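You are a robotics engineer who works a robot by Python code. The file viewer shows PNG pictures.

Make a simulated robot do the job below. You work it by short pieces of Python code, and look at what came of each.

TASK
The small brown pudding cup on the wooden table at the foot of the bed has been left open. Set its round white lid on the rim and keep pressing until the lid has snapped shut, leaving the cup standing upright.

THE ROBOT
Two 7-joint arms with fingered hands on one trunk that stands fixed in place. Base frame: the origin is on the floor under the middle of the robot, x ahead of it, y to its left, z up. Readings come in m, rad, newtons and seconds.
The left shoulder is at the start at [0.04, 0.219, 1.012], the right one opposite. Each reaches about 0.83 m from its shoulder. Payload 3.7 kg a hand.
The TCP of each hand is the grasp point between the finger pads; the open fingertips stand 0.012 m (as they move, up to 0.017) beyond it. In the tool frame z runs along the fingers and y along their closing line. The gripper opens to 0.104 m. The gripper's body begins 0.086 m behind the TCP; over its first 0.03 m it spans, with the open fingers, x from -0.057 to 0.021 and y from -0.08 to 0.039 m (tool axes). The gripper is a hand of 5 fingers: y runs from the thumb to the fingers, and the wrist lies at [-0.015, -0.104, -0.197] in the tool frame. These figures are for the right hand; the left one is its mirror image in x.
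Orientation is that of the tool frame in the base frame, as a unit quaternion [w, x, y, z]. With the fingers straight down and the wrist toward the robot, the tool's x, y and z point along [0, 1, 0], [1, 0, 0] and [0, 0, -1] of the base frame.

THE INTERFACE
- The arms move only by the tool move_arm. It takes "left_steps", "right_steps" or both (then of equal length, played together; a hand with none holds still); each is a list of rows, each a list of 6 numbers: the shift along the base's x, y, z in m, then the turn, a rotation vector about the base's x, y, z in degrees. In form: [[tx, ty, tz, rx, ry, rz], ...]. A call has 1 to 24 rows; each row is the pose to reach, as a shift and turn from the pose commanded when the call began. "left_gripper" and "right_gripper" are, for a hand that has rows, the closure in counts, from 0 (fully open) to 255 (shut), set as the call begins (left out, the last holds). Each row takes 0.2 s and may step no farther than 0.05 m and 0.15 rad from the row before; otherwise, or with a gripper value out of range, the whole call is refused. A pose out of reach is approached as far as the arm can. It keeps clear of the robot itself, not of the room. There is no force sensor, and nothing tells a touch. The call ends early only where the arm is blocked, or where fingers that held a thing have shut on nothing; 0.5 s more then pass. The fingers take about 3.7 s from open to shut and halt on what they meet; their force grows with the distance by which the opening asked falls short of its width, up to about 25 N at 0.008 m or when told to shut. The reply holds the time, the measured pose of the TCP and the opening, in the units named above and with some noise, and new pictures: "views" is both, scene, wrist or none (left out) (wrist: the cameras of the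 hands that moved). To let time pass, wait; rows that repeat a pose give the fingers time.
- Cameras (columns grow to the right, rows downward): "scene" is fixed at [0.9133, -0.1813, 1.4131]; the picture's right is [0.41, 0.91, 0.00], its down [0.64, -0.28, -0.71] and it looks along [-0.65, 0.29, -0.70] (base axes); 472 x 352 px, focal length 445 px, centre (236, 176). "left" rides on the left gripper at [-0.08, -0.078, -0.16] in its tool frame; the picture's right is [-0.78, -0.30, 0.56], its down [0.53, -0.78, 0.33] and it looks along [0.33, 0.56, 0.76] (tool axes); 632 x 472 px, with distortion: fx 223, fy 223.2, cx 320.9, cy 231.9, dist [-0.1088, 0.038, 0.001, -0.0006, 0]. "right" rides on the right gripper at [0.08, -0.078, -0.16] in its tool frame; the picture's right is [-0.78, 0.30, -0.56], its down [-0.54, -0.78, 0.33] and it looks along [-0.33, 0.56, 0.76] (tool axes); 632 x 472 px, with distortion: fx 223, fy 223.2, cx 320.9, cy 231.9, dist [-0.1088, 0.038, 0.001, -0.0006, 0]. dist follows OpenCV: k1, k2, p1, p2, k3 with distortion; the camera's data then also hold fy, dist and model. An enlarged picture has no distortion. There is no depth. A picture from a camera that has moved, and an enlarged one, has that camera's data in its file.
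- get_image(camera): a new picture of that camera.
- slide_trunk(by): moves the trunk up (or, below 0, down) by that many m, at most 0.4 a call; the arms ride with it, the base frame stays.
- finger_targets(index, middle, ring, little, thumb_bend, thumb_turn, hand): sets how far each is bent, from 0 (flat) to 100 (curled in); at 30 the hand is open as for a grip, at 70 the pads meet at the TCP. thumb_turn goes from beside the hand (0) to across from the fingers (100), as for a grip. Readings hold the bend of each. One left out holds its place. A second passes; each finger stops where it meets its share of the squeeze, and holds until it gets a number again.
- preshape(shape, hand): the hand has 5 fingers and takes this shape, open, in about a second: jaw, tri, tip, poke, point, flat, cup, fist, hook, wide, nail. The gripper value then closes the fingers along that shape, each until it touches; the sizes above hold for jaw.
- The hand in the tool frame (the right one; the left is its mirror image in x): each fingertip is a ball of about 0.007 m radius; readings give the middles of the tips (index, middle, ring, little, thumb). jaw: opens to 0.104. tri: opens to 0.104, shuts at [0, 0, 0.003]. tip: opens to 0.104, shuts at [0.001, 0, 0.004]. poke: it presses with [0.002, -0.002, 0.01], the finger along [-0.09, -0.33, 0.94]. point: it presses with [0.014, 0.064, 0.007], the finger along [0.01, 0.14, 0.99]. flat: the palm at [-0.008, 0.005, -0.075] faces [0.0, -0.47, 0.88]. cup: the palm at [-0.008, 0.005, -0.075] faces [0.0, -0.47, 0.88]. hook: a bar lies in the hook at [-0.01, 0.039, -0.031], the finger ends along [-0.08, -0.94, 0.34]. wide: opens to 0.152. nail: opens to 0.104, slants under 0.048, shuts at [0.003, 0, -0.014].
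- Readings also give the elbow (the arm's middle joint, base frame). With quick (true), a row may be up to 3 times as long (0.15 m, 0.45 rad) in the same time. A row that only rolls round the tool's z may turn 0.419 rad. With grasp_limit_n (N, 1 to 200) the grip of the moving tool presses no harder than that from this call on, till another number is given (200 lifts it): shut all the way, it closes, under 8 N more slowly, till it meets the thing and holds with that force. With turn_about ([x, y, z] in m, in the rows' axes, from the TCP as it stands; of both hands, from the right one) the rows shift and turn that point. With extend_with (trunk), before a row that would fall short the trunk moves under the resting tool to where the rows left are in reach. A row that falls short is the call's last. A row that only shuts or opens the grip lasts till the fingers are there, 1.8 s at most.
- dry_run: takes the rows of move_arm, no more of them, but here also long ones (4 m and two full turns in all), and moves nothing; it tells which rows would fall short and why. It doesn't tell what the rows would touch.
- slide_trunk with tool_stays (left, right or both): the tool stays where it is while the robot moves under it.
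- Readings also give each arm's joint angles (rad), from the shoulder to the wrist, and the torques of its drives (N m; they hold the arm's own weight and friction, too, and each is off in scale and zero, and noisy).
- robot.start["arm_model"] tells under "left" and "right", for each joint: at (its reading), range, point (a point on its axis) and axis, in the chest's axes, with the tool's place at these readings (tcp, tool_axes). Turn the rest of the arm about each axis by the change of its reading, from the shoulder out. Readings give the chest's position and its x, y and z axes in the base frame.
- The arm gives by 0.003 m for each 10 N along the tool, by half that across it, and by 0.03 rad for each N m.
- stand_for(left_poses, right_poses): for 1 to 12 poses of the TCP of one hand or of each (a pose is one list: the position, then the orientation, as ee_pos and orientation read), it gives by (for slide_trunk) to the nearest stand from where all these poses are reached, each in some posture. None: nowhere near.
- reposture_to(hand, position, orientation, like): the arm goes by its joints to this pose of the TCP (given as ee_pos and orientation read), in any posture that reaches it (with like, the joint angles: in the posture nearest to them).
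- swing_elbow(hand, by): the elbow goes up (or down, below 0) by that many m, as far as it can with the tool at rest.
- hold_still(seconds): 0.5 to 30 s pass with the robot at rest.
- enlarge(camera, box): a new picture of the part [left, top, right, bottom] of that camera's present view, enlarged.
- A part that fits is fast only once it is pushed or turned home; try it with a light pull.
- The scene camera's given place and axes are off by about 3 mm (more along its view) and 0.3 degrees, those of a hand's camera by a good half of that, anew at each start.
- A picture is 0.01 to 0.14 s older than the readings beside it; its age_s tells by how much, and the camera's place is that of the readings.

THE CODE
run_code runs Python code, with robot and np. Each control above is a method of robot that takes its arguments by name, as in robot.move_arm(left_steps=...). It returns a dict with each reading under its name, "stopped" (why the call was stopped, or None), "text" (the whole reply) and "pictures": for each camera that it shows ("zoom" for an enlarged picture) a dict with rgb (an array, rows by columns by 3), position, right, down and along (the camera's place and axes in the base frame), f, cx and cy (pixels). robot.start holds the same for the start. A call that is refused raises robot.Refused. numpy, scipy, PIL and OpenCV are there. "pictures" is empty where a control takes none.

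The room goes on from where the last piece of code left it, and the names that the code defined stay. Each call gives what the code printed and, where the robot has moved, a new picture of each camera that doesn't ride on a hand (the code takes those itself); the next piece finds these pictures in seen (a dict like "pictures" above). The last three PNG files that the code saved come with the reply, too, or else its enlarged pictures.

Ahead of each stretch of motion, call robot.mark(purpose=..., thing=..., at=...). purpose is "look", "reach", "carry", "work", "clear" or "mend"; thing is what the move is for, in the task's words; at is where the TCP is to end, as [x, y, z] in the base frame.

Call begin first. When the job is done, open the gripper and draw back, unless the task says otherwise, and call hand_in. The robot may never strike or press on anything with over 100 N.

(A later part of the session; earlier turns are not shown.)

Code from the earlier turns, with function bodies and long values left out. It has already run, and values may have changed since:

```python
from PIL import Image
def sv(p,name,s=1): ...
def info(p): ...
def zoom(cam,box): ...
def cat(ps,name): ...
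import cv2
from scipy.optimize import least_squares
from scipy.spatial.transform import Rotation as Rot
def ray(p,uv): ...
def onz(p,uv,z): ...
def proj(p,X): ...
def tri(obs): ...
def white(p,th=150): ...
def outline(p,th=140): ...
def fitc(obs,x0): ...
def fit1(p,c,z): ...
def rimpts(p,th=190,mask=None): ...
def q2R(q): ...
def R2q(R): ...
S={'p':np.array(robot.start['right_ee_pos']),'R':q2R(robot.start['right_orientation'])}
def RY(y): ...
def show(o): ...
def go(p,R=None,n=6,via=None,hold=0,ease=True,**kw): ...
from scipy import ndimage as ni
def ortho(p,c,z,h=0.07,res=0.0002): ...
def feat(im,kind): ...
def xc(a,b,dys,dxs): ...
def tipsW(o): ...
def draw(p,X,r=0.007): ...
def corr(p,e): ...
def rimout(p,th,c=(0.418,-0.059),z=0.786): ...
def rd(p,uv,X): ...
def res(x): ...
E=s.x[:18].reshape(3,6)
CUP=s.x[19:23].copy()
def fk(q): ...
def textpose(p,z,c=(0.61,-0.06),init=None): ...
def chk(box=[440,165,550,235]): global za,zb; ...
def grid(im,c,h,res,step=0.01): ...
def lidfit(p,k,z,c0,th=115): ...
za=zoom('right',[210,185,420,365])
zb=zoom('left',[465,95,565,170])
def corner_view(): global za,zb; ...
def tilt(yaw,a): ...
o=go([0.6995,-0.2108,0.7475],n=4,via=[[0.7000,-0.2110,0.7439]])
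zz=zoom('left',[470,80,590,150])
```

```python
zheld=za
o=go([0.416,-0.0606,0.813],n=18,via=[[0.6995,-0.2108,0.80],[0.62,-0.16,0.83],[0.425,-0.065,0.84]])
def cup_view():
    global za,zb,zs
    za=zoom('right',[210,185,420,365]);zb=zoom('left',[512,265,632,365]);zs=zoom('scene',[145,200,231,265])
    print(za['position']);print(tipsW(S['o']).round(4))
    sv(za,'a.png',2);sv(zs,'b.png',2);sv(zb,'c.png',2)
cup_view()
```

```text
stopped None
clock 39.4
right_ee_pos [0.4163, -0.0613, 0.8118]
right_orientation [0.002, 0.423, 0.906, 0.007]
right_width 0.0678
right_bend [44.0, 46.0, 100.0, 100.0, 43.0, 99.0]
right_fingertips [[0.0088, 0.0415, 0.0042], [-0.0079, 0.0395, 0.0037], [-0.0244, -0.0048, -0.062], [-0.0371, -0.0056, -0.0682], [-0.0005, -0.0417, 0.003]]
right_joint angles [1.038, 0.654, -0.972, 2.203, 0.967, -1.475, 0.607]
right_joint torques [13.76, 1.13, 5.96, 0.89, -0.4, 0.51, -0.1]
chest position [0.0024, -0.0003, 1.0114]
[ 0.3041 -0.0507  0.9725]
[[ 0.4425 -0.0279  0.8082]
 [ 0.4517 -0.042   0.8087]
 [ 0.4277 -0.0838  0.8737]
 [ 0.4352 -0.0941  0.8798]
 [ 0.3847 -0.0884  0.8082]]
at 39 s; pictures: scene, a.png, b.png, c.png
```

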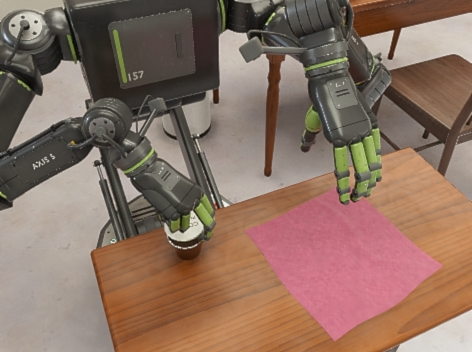

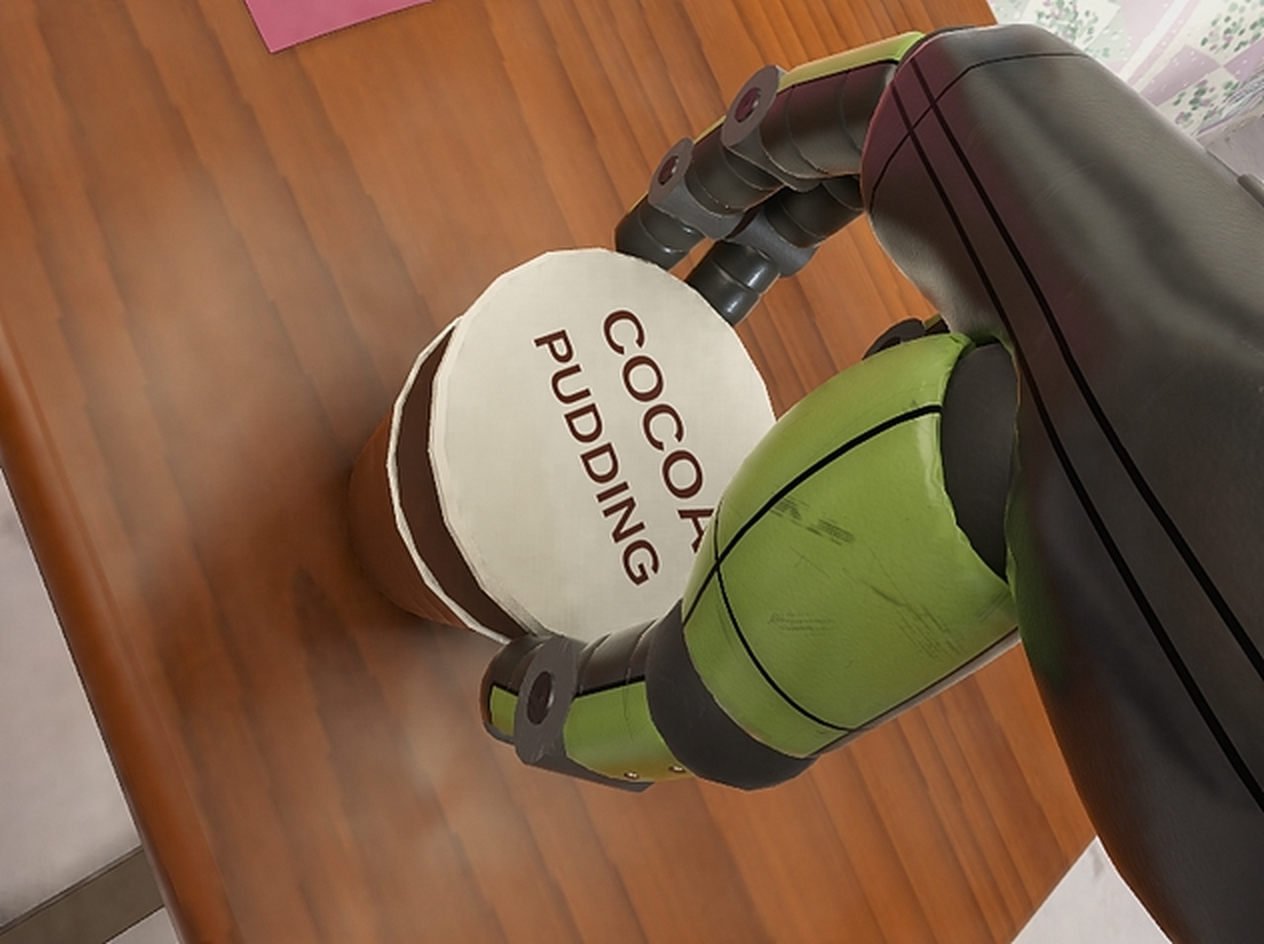

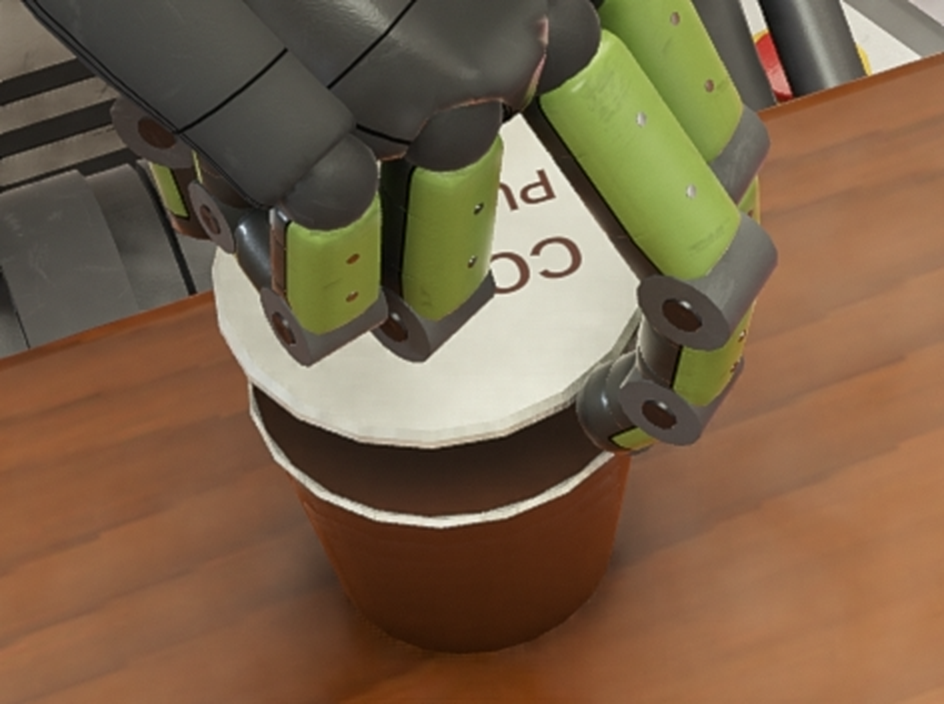

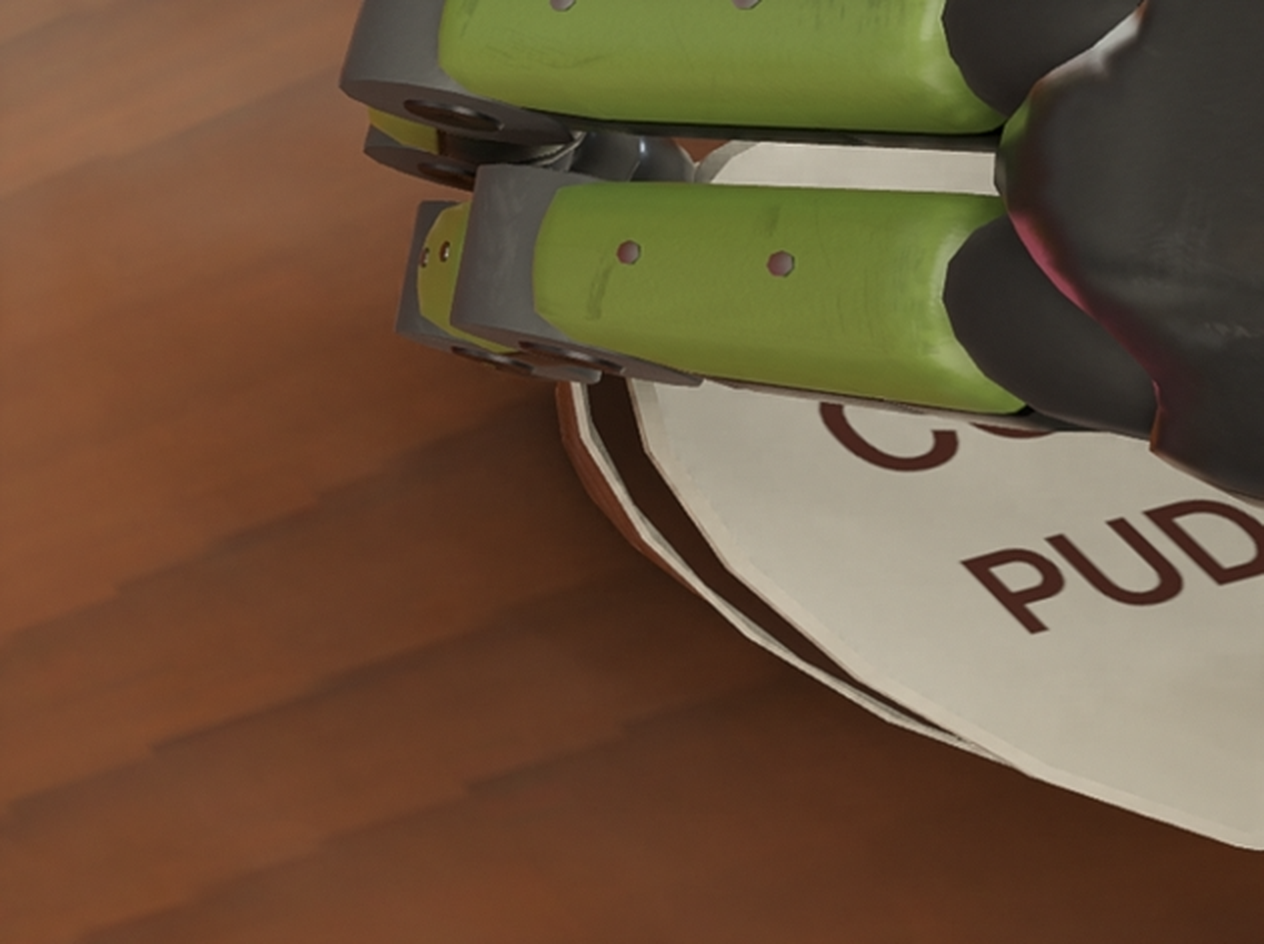

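```python
zaa=zoom('right',[255,228,375,318])
def edgefit(p,z,c0,R,sectors,win=0.003):
    c=np.array(c0,float);B=p['rgb'][...,2].astype(np.float32)
    for it in range(3):
        P=[]
        for a0,a1 in sectors:
            for a in np.radians(np.arange(a0,a1,2.)):
                rr=R+np.arange(-win,win,0.00005);X=np.c_[c[0]+rr*np.cos(a),c[1]+rr*np.sin(a),np.full(len(rr),z)]
                u=proj(p,X)
                if u.min()<1 or u[:,0].max()>B.shape[1]-2 or u[:,1].max()>B.shape[0]-2: continue
                v=ni.gaussian_filter1d(ni.map_coordinates(B,[u[:,1],u[:,0]],order=1),2,order=1)
                P.append(X[np.argmin(v),:2])
        P=np.array(P);ss=least_squares(lambda x:np.linalg.norm(P-x,axis=1)-R,c,loss='cauchy',f_scale=0.0004);c=ss.x;win=0.0015
    return c,np.median(np.abs(ss.fun))
ims=[];rows_=[];rhs=[]
ZR,ZL=0.788,0.810
for p,k,sr,sl in ((zaa,2,[(120,220)],[(115,205)]),(zs,0,[(-85,30)],[(-85,25)]),(zb,1,[(62,112)],[(60,110)])):
    q=corr(p,E[k]);cr,e1=edgefit(q,ZR,CUP[:2],0.0338,sr);cl,e2=edgefit(q,ZL,[0.4163,-0.061],0.0355,sl)
    d=(q['position'][:2]-cl)/(q['position'][2]-ZL)
    print(k,cr.round(4),round(e1,5),cl.round(4),round(e2,5),((cl-cr)*1000).round(2),d.round(3))
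    rows_+=[[1,0,-d[0]],[0,1,-d[1]]];rhs+=list(cl-cr)
    col=[]
    for z,c,R in ((ZR,cr,0.0338),(ZL,cl,0.0355)):
        im=ortho(q,c,z,h=0.045,res=0.0002)[:450,:450].copy()
        for a in np.radians(np.arange(0,360,6)): cv2.circle(im,(int(round(225+R/0.0002*np.cos(a))),int(round(225+R/0.0002*np.sin(a)))),1,(0,200,255),-1)
        col.append(im)
    ims.append(np.vstack(col))
Image.fromarray(np.hstack(ims)).save('a.png')
sol=np.linalg.lstsq(np.array(rows_),np.array(rhs),rcond=None);print(sol[0]*1000,(np.array(rows_)@sol[0]-rhs)*1000)
print(textpose(corr(zaa,E[2]),0.8115,c=(0.416,-0.061)))
```

```text
2 [ 0.4163 -0.0591] 0.0001 [ 0.416  -0.0594] 0.00011 [-0.28 -0.33] [-0.681  0.045]
0 [ 0.415  -0.0604] 0.0001 [ 0.4141 -0.0608] 0.00011 [-0.83 -0.45] [ 0.82  -0.198]
1 [ 0.415  -0.0594] 0.0001 [ 0.4142 -0.0597] 0.0001 [-0.73 -0.36] [0.11  0.357]
[-0.58829188 -0.3564695   0.31028786] [-0.09811682 -0.04424575 -0.01052155  0.15132361  0.10863837 -0.10707786]
(0.9587370565012509, array([ 0.4177, -0.0596]), [[0.9697999954223633, 0.03359999880194664], [-0.03290000185370445, 0.992900013923645]])
at 39 s; pictures: a.png
```

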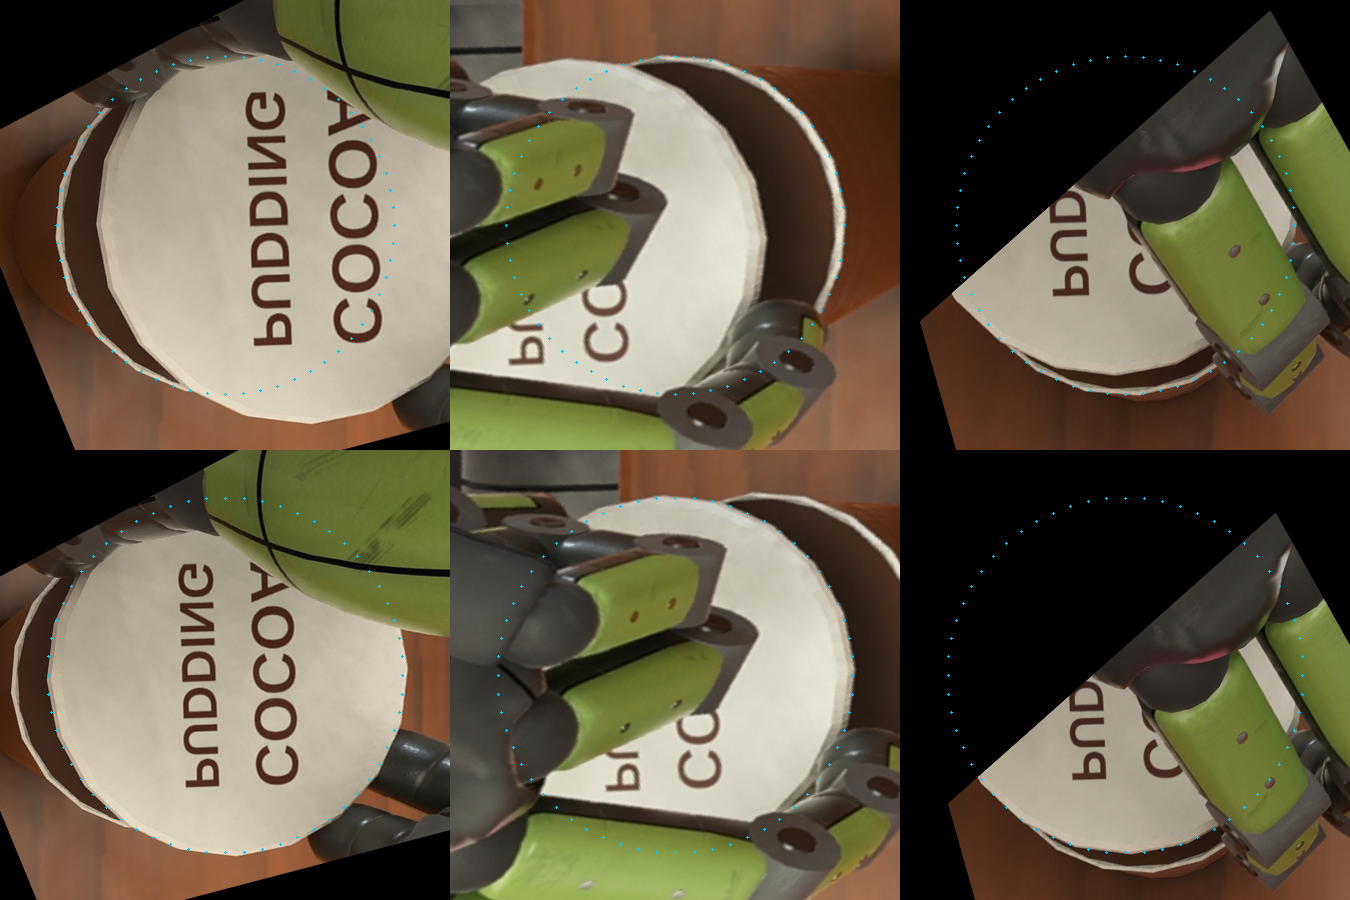

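```python
def measure(ZL,secs=None):
    global zaa
    zaa=zoom('right',[255,228,375,318]);ims=[];A=[];b=[]
    for (p,k,sl,c0) in ((zaa,2,[(90,205)],(0.4163,-0.0591)),(zs,0,[(-85,20)],(0.4150,-0.0604)),(zb,1,[(65,130)],(0.4150,-0.0594))):
        if secs: sl=secs[k]
        if sl is None: continue
        q=corr(p,E[k]);cl,e2=edgefit(q,ZL,c0,0.0355,sl)
        d=(q['position'][:2]-cl)/(q['position'][2]-ZL)
        print(k,cl.round(4),round(e2,5),((cl-c0)*1000).round(2));A+=[[1,0,-d[0]],[0,1,-d[1]]];b+=list(cl-c0)
        im=ortho(q,cl,ZL,h=0.045,res=0.0002)[:450,:450].copy()
        for a in np.radians(np.arange(0,360,6)): cv2.circle(im,(int(round(225+177.5*np.cos(a))),int(round(225+177.5*np.sin(a)))),1,(0,200,255),-1)
        ims.append(im)
    sol=np.linalg.lstsq(np.array(A),np.array(b),rcond=None)[0];print('dx dy dz',(sol*1000).round(2))
    Image.fromarray(np.hstack(ims)).save('d.png')
o=go([0.4166,-0.0602,0.7955],n=5)
cup_view();measure(0.7925)
```

```text
stopped None
clock 40.6
right_ee_pos [0.4164, -0.0597, 0.7964]
right_orientation [0.002, 0.423, 0.906, 0.006]
right_width 0.0678
right_bend [44.0, 46.0, 100.0, 100.0, 43.0, 99.0]
right_fingertips [[0.0088, 0.0415, 0.0042], [-0.0079, 0.0395, 0.0037], [-0.0244, -0.0048, -0.062], [-0.0371, -0.0056, -0.0682], [-0.0005, -0.0417, 0.003]]
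right_joint angles [1.0, 0.661, -0.991, 2.197, 0.925, -1.44, 0.599]
right_joint torques [12.88, 2.01, 5.99, 1.29, -0.48, 0.5, -0.06]
chest position [0.0024, -0.0003, 1.0114]
[ 0.3038 -0.051   0.9548]
[[ 0.4426 -0.0263  0.7927]
 [ 0.4518 -0.0404  0.7932]
 [ 0.4278 -0.0821  0.8583]
 [ 0.4353 -0.0924  0.8645]
 [ 0.3848 -0.0868  0.7929]]
2 [ 0.4147 -0.0598] 0.00019 [-1.56 -0.66]
0 [ 0.414  -0.0605] 0.00021 [-1.01 -0.13]
1 [ 0.4143 -0.0594] 0.00012 [-0.66 -0.01]
dx dy dz [-1.11 -0.29 -0.38]
at 41 s; pictures: scene, b.png, c.png, d.png
```

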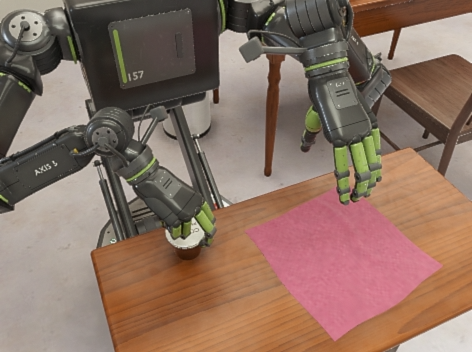

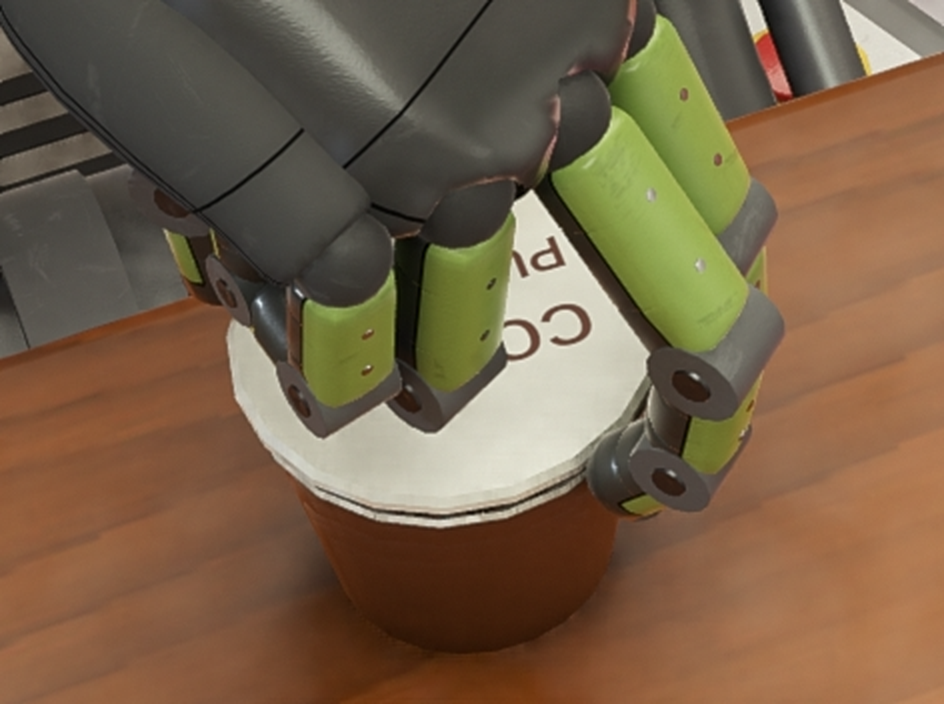

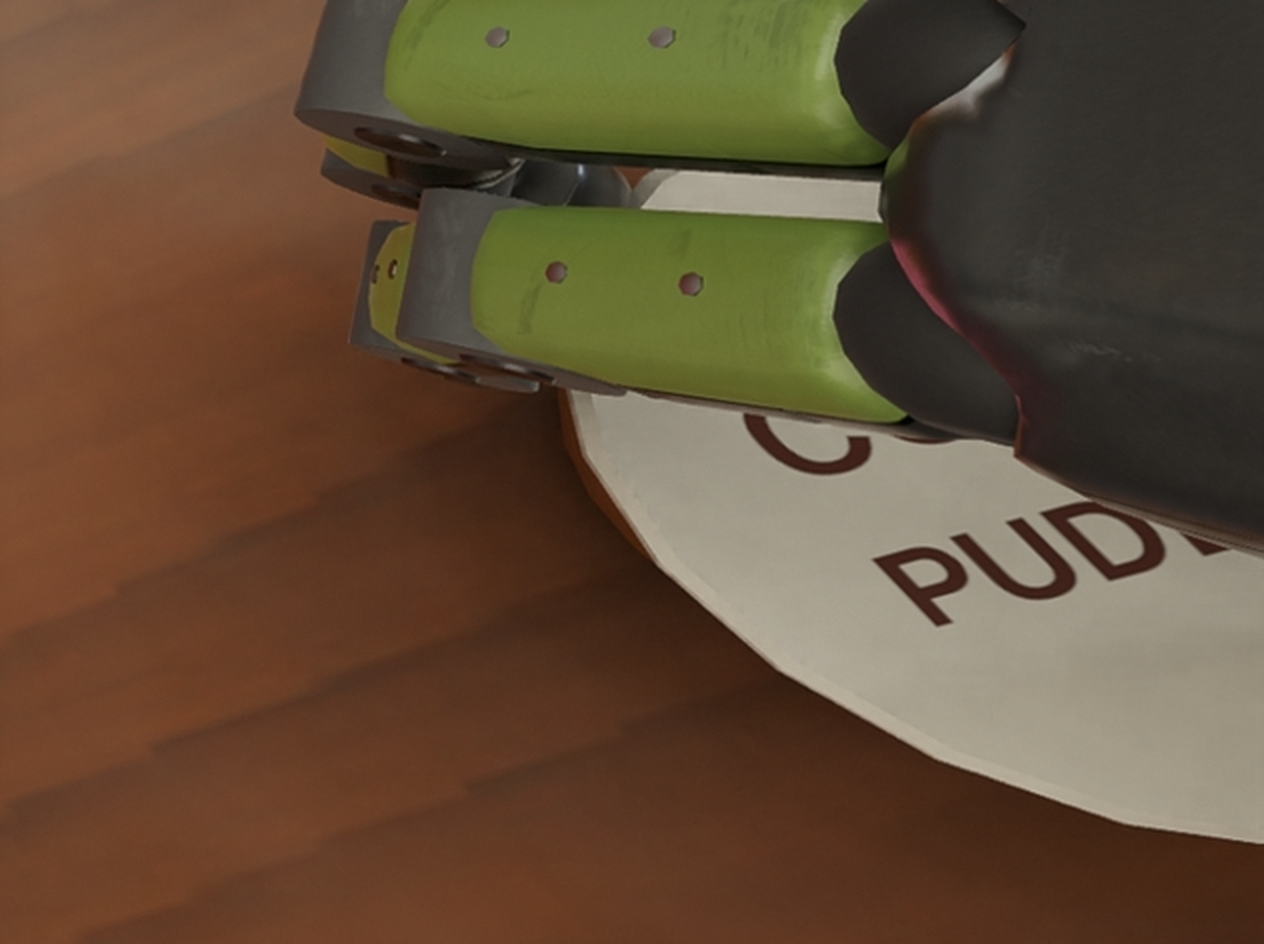

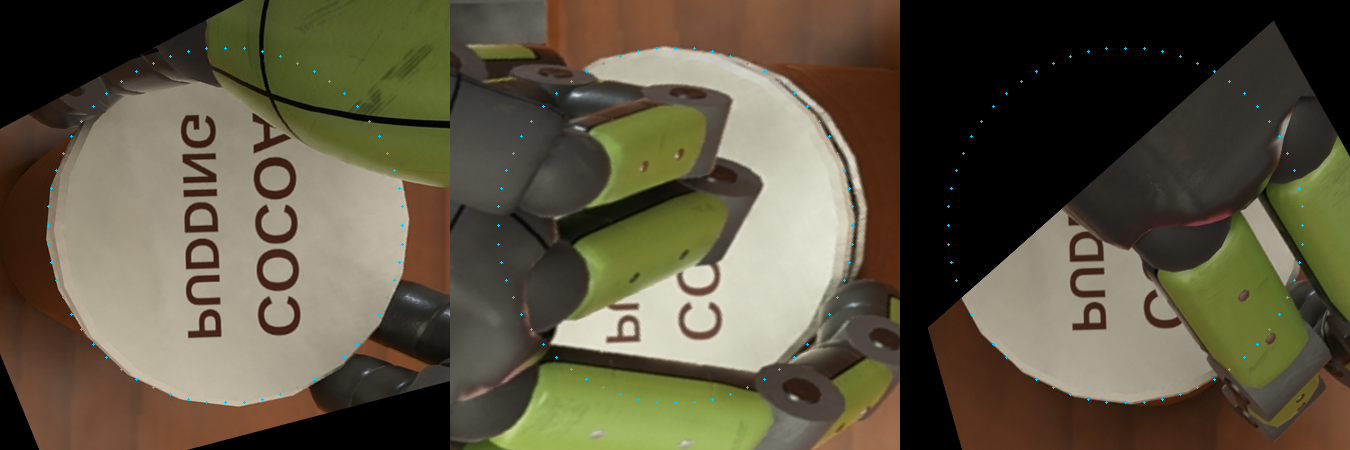

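```python
o=go([0.4176,-0.0600,0.7938],n=3,via=[[0.4177,-0.060,0.7955]])
cup_view();measure(0.7908)
```

```text
stopped None
clock 41.5
right_ee_pos [0.4179, -0.0608, 0.7939]
right_orientation [0.002, 0.423, 0.906, 0.007]
right_width 0.0677
right_bend [44.0, 46.0, 100.0, 100.0, 43.0, 99.0]
right_fingertips [[0.0088, 0.0415, 0.0042], [-0.0079, 0.0395, 0.0037], [-0.0244, -0.0048, -0.062], [-0.0371, -0.0056, -0.0682], [-0.0005, -0.0417, 0.003]]
right_joint angles [0.997, 0.661, -0.993, 2.194, 0.92, -1.435, 0.595]
right_joint torques [12.65, 1.27, 5.65, 1.37, -0.41, 0.45, -0.01]
chest position [0.0023, -0.0003, 1.0114]
[ 0.3064 -0.0508  0.9534]
[[ 0.4441 -0.0274  0.7903]
 [ 0.4533 -0.0415  0.7908]
 [ 0.4293 -0.0833  0.8558]
 [ 0.4368 -0.0936  0.8619]
 [ 0.3863 -0.0879  0.7903]]
2 [ 0.4182 -0.0597] 0.00015 [ 1.89 -0.55]
0 [ 0.4155 -0.0603] 0.00019 [0.48 0.08]
1 [ 0.4153 -0.0595] 0.00014 [ 0.32 -0.13]
dx dy dz [ 0.96 -0.14  0.91]
at 42 s; pictures: scene, b.png, c.png, d.png
```

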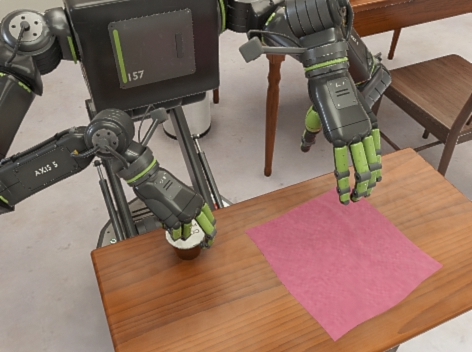

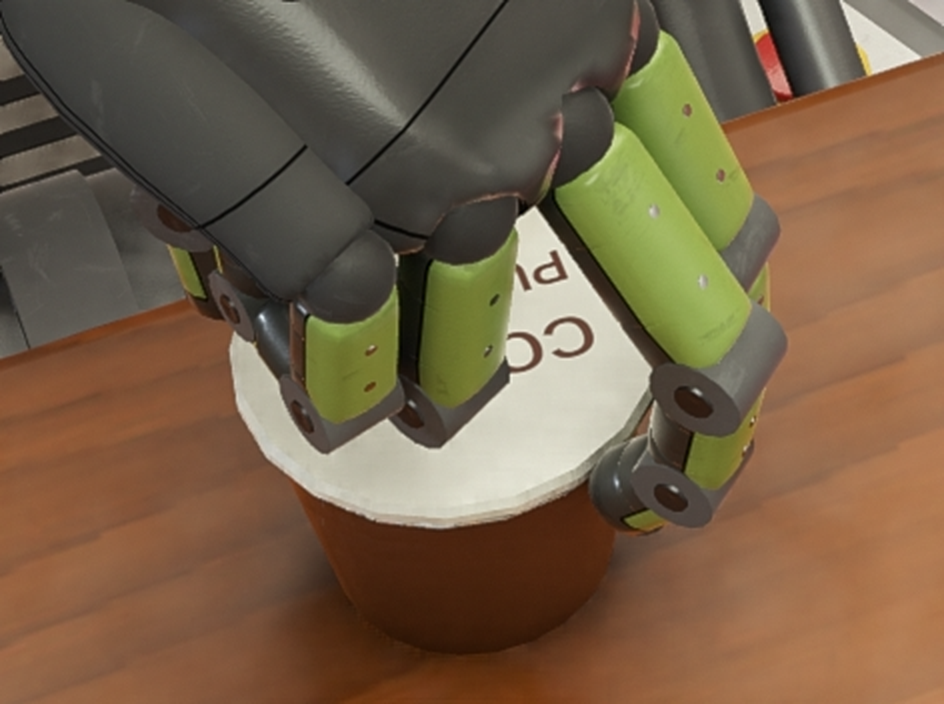

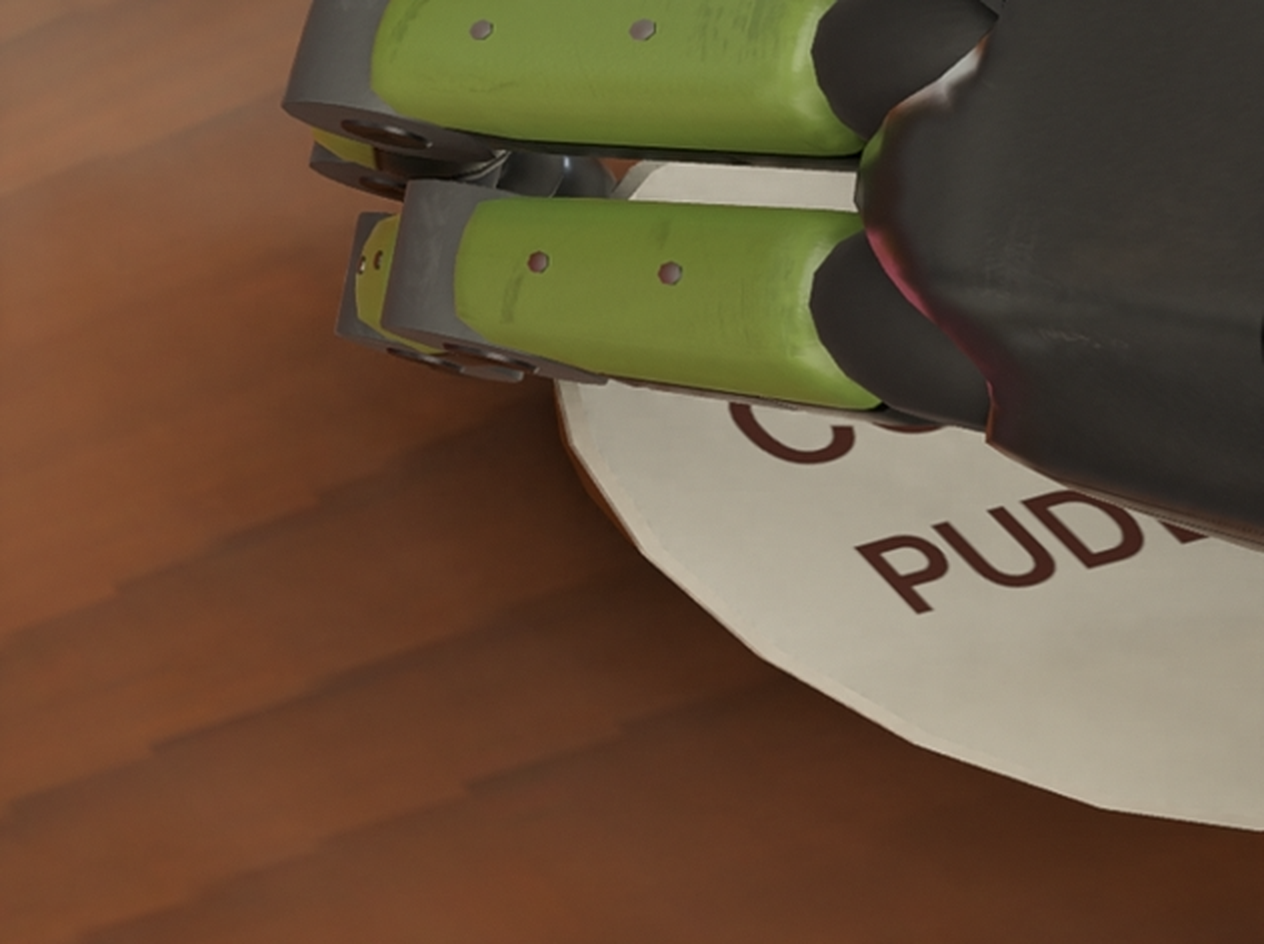

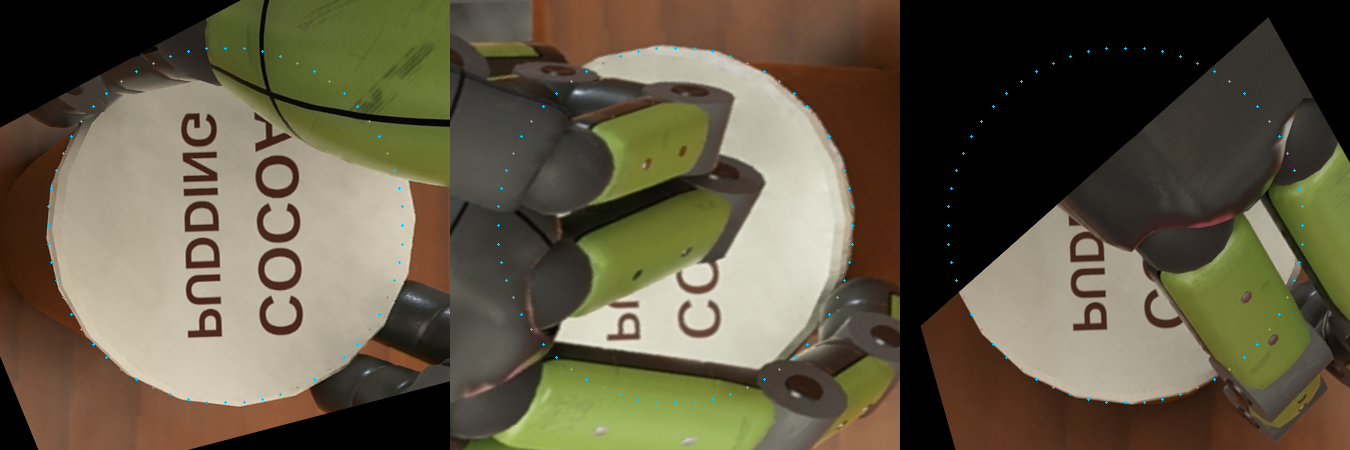

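```python
robot.mark(purpose='clear',thing='round white lid',at=[0.4175,-0.0605,0.825])
o=go([0.4175,-0.0600,0.7931],n=1,hold=2,right_gripper=50)
o=go([0.4175,-0.0600,0.825],RY(40),n=4)
cup_view();measure(0.7908,{2:[(20,200)],0:[(-95,60)],1:[(50,130)]})
pre=(za,zb,zs,zaa)
```

```text
stopped None
clock 43.2
right_ee_pos [0.4178, -0.0606, 0.7936]
right_orientation [0.002, 0.423, 0.906, 0.007]
right_width 0.0843
right_bend [38.0, 38.0, 96.0, 96.0, 38.0, 99.0]
right_fingertips [[0.009, 0.049, 0.004], [-0.0092, 0.0489, 0.0034], [-0.025, -0.0069, -0.0569], [-0.0366, -0.0077, -0.0622], [0.0002, -0.0502, 0.003]]
right_joint angles [0.997, 0.66, -0.995, 2.194, 0.92, -1.435, 0.595]
right_joint torques [13.25, 1.73, 5.95, 1.34, -0.44, 0.45, -0.05]
chest position [0.0024, -0.0003, 1.0114]
stopped None
clock 44.3
right_ee_pos [0.417, -0.0605, 0.8237]
right_orientation [0.002, 0.423, 0.906, 0.001]
right_width 0.0843
right_bend [38.0, 38.0, 95.0, 96.0, 38.0, 99.0]
right_fingertips [[0.009, 0.049, 0.004], [-0.0092, 0.0489, 0.0034], [-0.0242, -0.0071, -0.0548], [-0.0366, -0.0077, -0.0622], [0.0002, -0.0502, 0.003]]
right_joint angles [1.072, 0.637, -0.956, 2.192, 0.998, -1.51, 0.607]
right_joint torques [13.44, 1.74, 5.96, 0.72, -0.38, 0.43, -0.1]
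chest position [0.0024, -0.0003, 1.0114]
[ 0.3059 -0.0497  0.9844]
[[ 0.4488 -0.0221  0.8198]
 [ 0.4604 -0.0362  0.8205]
 [ 0.4268 -0.0836  0.8785]
 [ 0.4343 -0.0935  0.886 ]
 [ 0.3784 -0.0926  0.8205]]
2 [ 0.4166 -0.0592] 0.0003 [ 0.27 -0.13]
0 [ 0.4153 -0.0605] 0.00024 [ 0.28 -0.15]
1 [ 0.415  -0.0596] 0.00015 [-0.03 -0.17]
dx dy dz [ 0.17 -0.15 -0.  ]
at 44 s; pictures: scene, b.png, c.png, d.png
```

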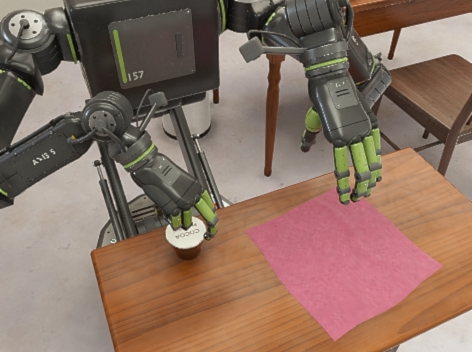

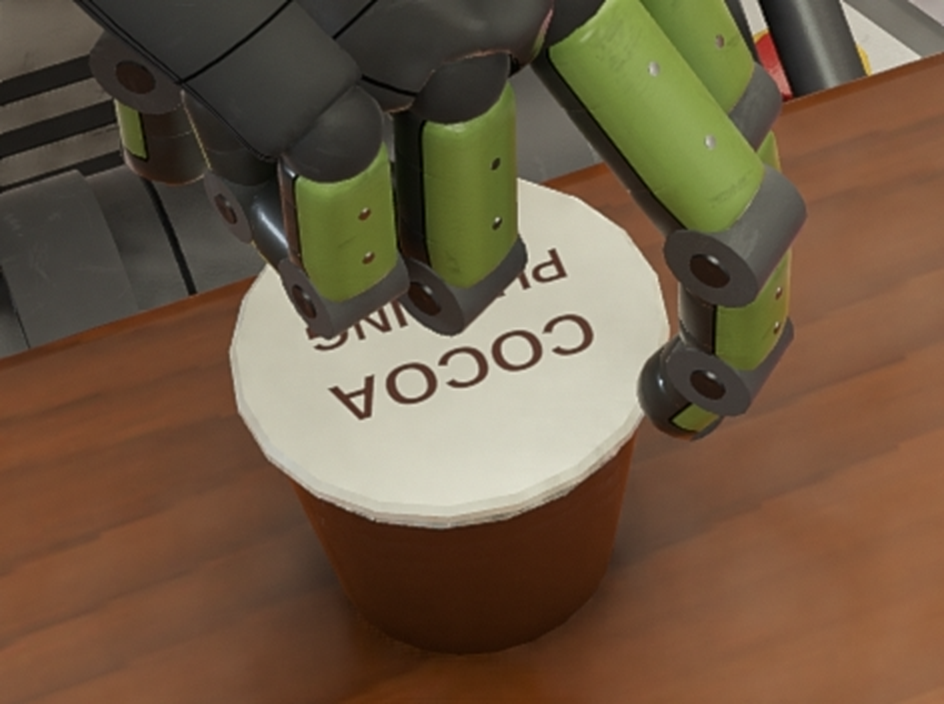

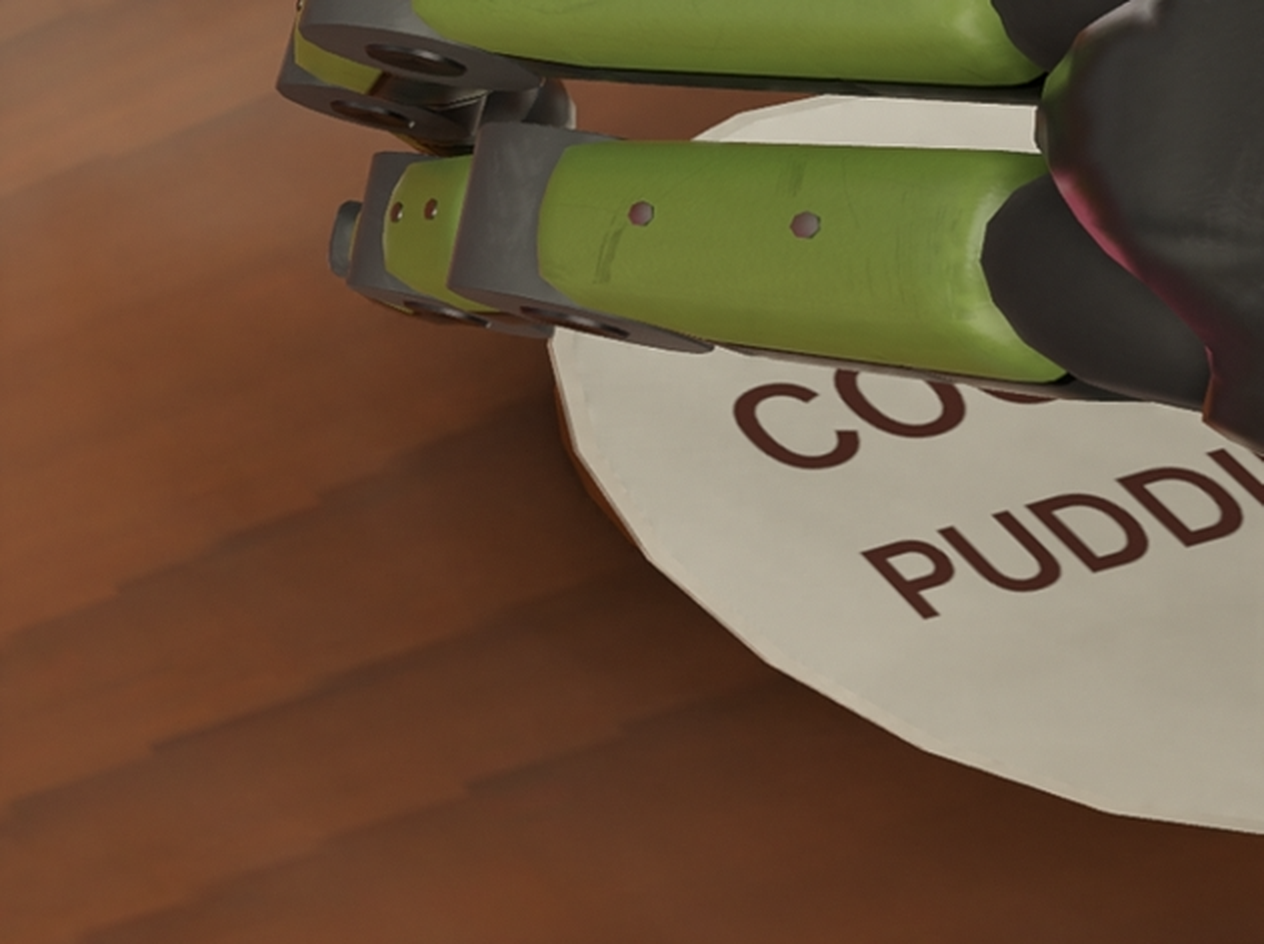

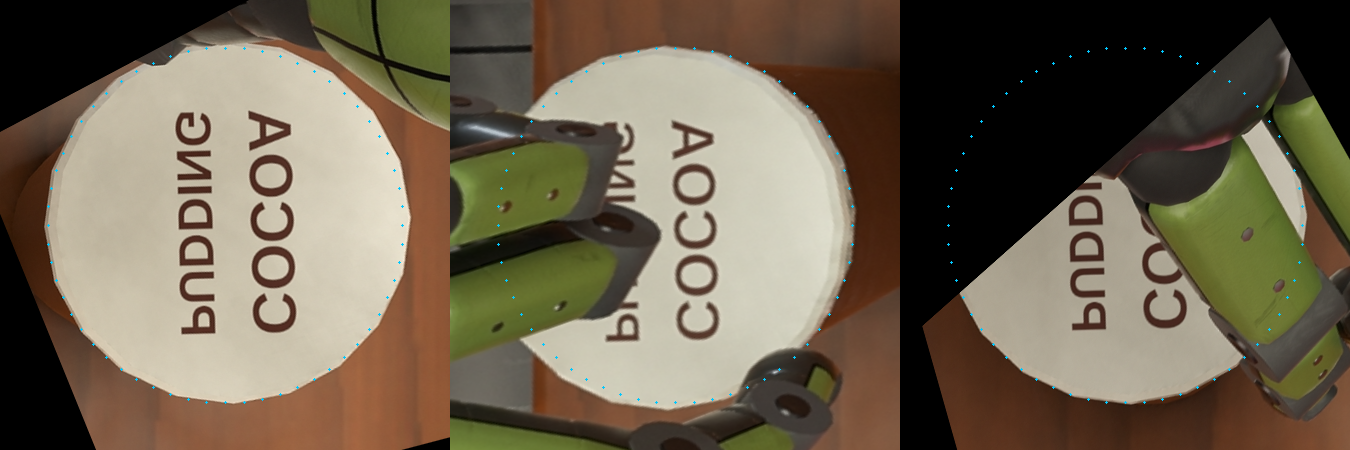

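```python
robot.mark(purpose='work',thing='round white lid',at=[0.419,-0.0605,0.80])
o=robot.preshape(shape='poke',hand='right');show(o);tq0=np.array([12.9,1.6,5.9,1.2,-0.44,0.47,-0.05])
def force(o):
    t,J,_,_=fk(o['right_joint angles']);return -np.linalg.lstsq(J,np.array(o['right_joint torques'])-tq0,rcond=None)[0]
o=go([0.419,-0.0603,0.797],n=7,via=[[0.419,-0.0603,0.803]],hold=2)
print('F',force(o).round(1))
cup_view()
```

```text
stopped None
clock 45.9
right_ee_pos [0.4168, -0.0602, 0.8234]
right_orientation [0.002, 0.423, 0.906, 0.001]
right_width 0.0
right_bend [65.0, 90.0, 93.0, 93.0, 100.0, 93.0]
right_fingertips [[0.0009, 0.0066, 0.005], [-0.0091, -0.003, -0.0426], [-0.025, -0.007, -0.0527], [-0.0379, -0.0086, -0.0563], [0.0127, 0.0025, -0.0393]]
right_joint angles [1.072, 0.637, -0.958, 2.19, 0.998, -1.51, 0.607]
right_joint torques [13.58, 1.58, 6.09, 0.83, -0.45, 0.41, -0.12]
chest position [0.0024, -0.0003, 1.0114]
stopped None
clock 47.9
right_ee_pos [0.4194, -0.0601, 0.8039]
right_orientation [0.003, 0.422, 0.907, 0.006]
right_width 0.0
right_bend [71.0, 93.0, 95.0, 96.0, 100.0, 100.0]
right_fingertips [[0.0032, -0.0019, 0.0022], [-0.0084, -0.0034, -0.0466], [-0.0243, -0.0067, -0.0551], [-0.0364, -0.0093, -0.0621], [0.0059, -0.0036, -0.0415]]
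right_joint angles [1.018, 0.651, -0.979, 2.183, 0.941, -1.452, 0.59]
right_joint torques [7.51, 3.38, 1.69, -0.13, 0.06, -0.67, -0.35]
chest position [0.0004, 0.0013, 1.0123]
F [ 0.6  1.4 12.9]
[ 0.3087 -0.0504  0.9626]
[[ 0.4159 -0.0589  0.8017]
 [ 0.4217 -0.0691  0.8505]
 [ 0.4293 -0.0835  0.8589]
 [ 0.4351 -0.0945  0.8659]
 [ 0.4124 -0.0583  0.8453]]
at 48 s; pictures: scene, a.png, b.png, c.png
```

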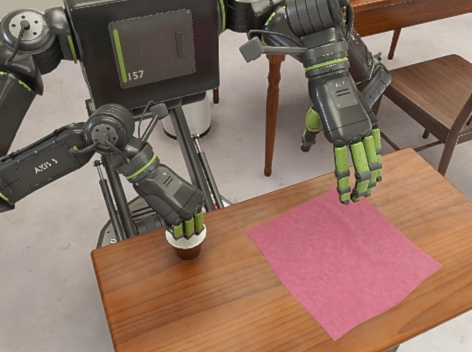

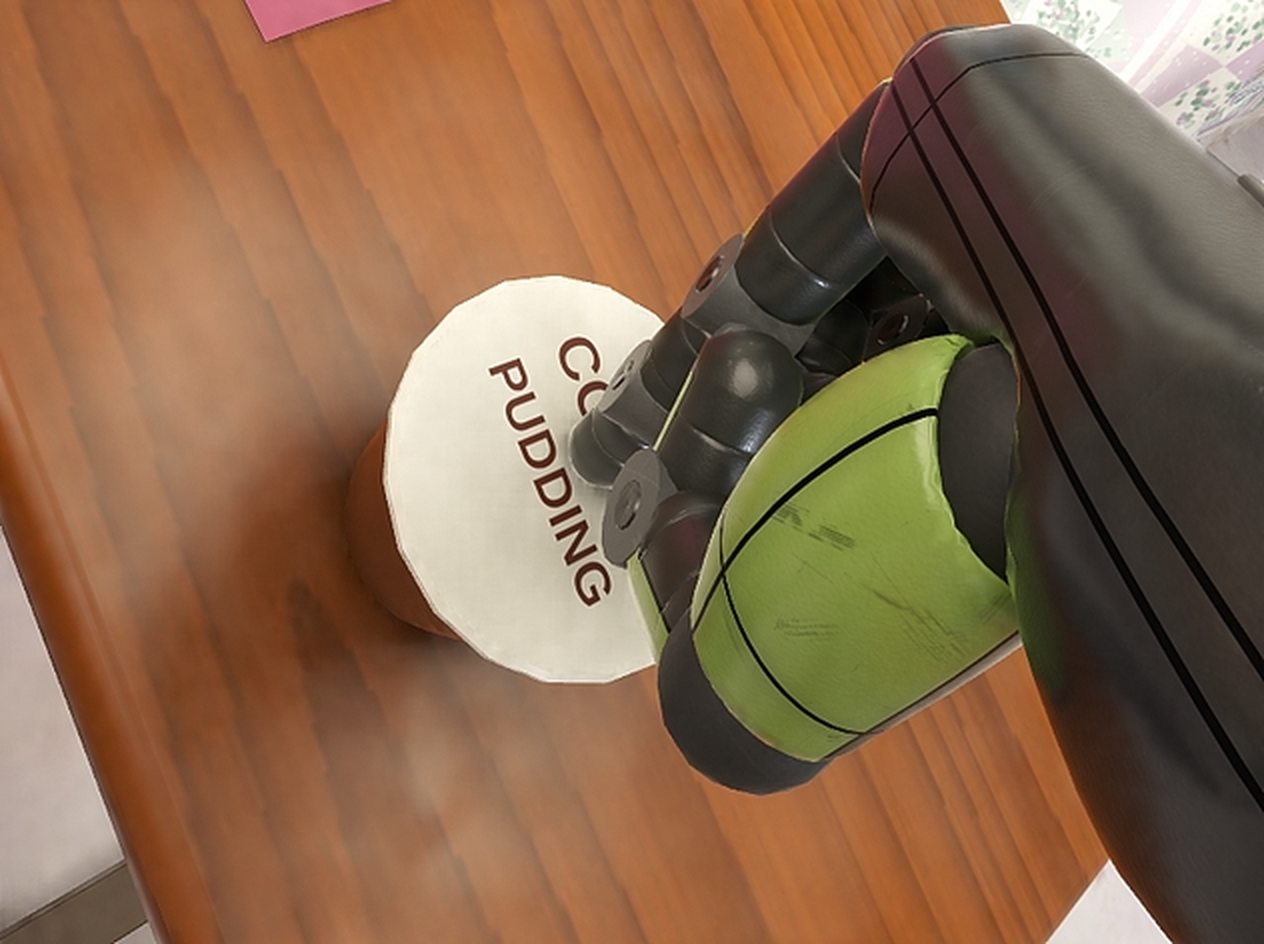

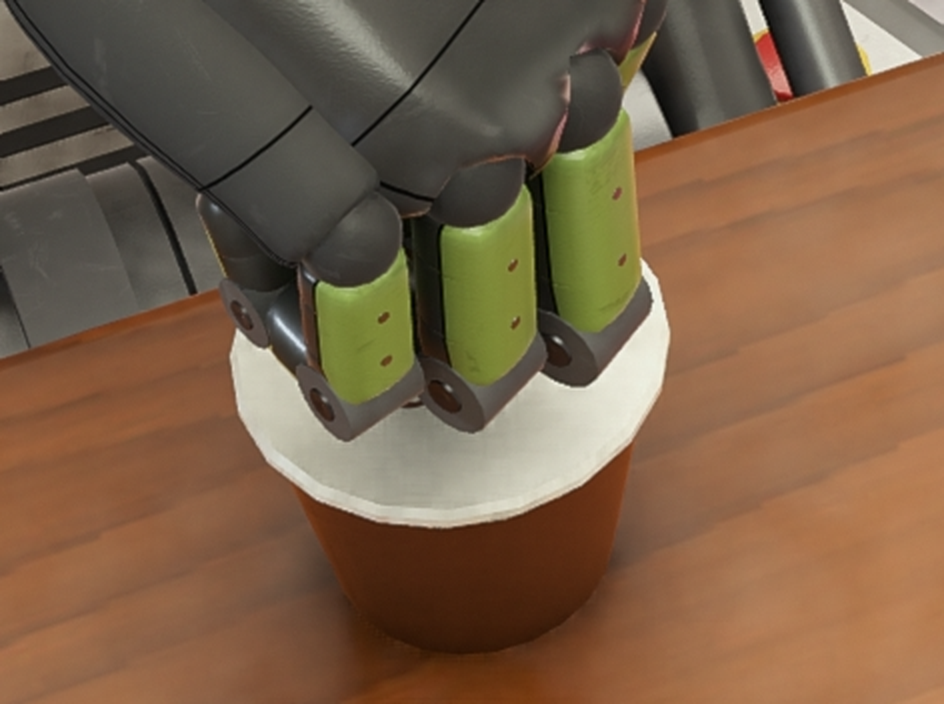

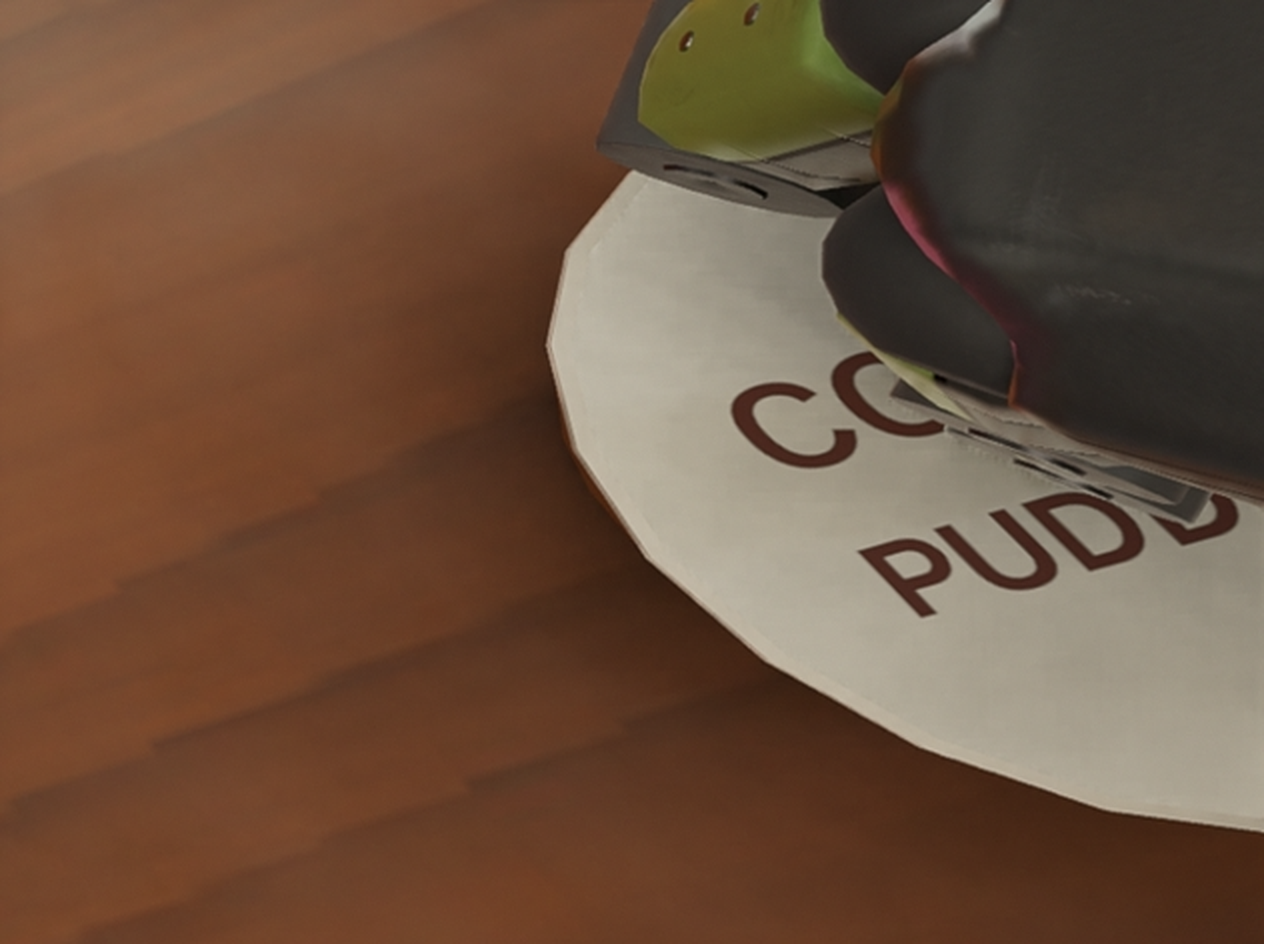

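```python
mid=(za,zb,zs)
o=go([0.419,-0.0603,0.7910],n=3,hold=6)
print('F',force(o).round(1))
cup_view()
def crop(p): return np.array(Image.fromarray(p['rgb']).crop((105,200,345,280)).resize((1200,400),Image.BICUBIC))
Image.fromarray(np.vstack([crop(pre[2]),crop(mid[2]),crop(zs)])).save('d.png')
sv(za,'a.png',2)
```

```text
stopped None
clock 50.2
right_ee_pos [0.4195, -0.0598, 0.8039]
right_orientation [0.004, 0.422, 0.906, 0.009]
right_width 0.0
right_bend [71.0, 93.0, 95.0, 96.0, 100.0, 100.0]
right_fingertips [[0.0032, -0.0019, 0.0022], [-0.0084, -0.0034, -0.0466], [-0.0243, -0.0067, -0.0551], [-0.0364, -0.0093, -0.0621], [0.0059, -0.0036, -0.0415]]
right_joint angles [1.014, 0.649, -0.979, 2.182, 0.935, -1.449, 0.588]
right_joint torques [2.84, 3.13, -2.01, -1.05, 0.85, -1.18, -0.37]
chest position [0.0002, -0.0003, 1.0114]
F [ 0.8 -1.4 24.4]
[ 0.3077 -0.0502  0.9621]
[[ 0.416  -0.0585  0.8017]
 [ 0.4216 -0.069   0.8504]
 [ 0.4292 -0.0834  0.8588]
 [ 0.4349 -0.0945  0.8658]
 [ 0.4123 -0.0581  0.8453]]
at 50 s; pictures: scene, c.png, d.png, a.png
```

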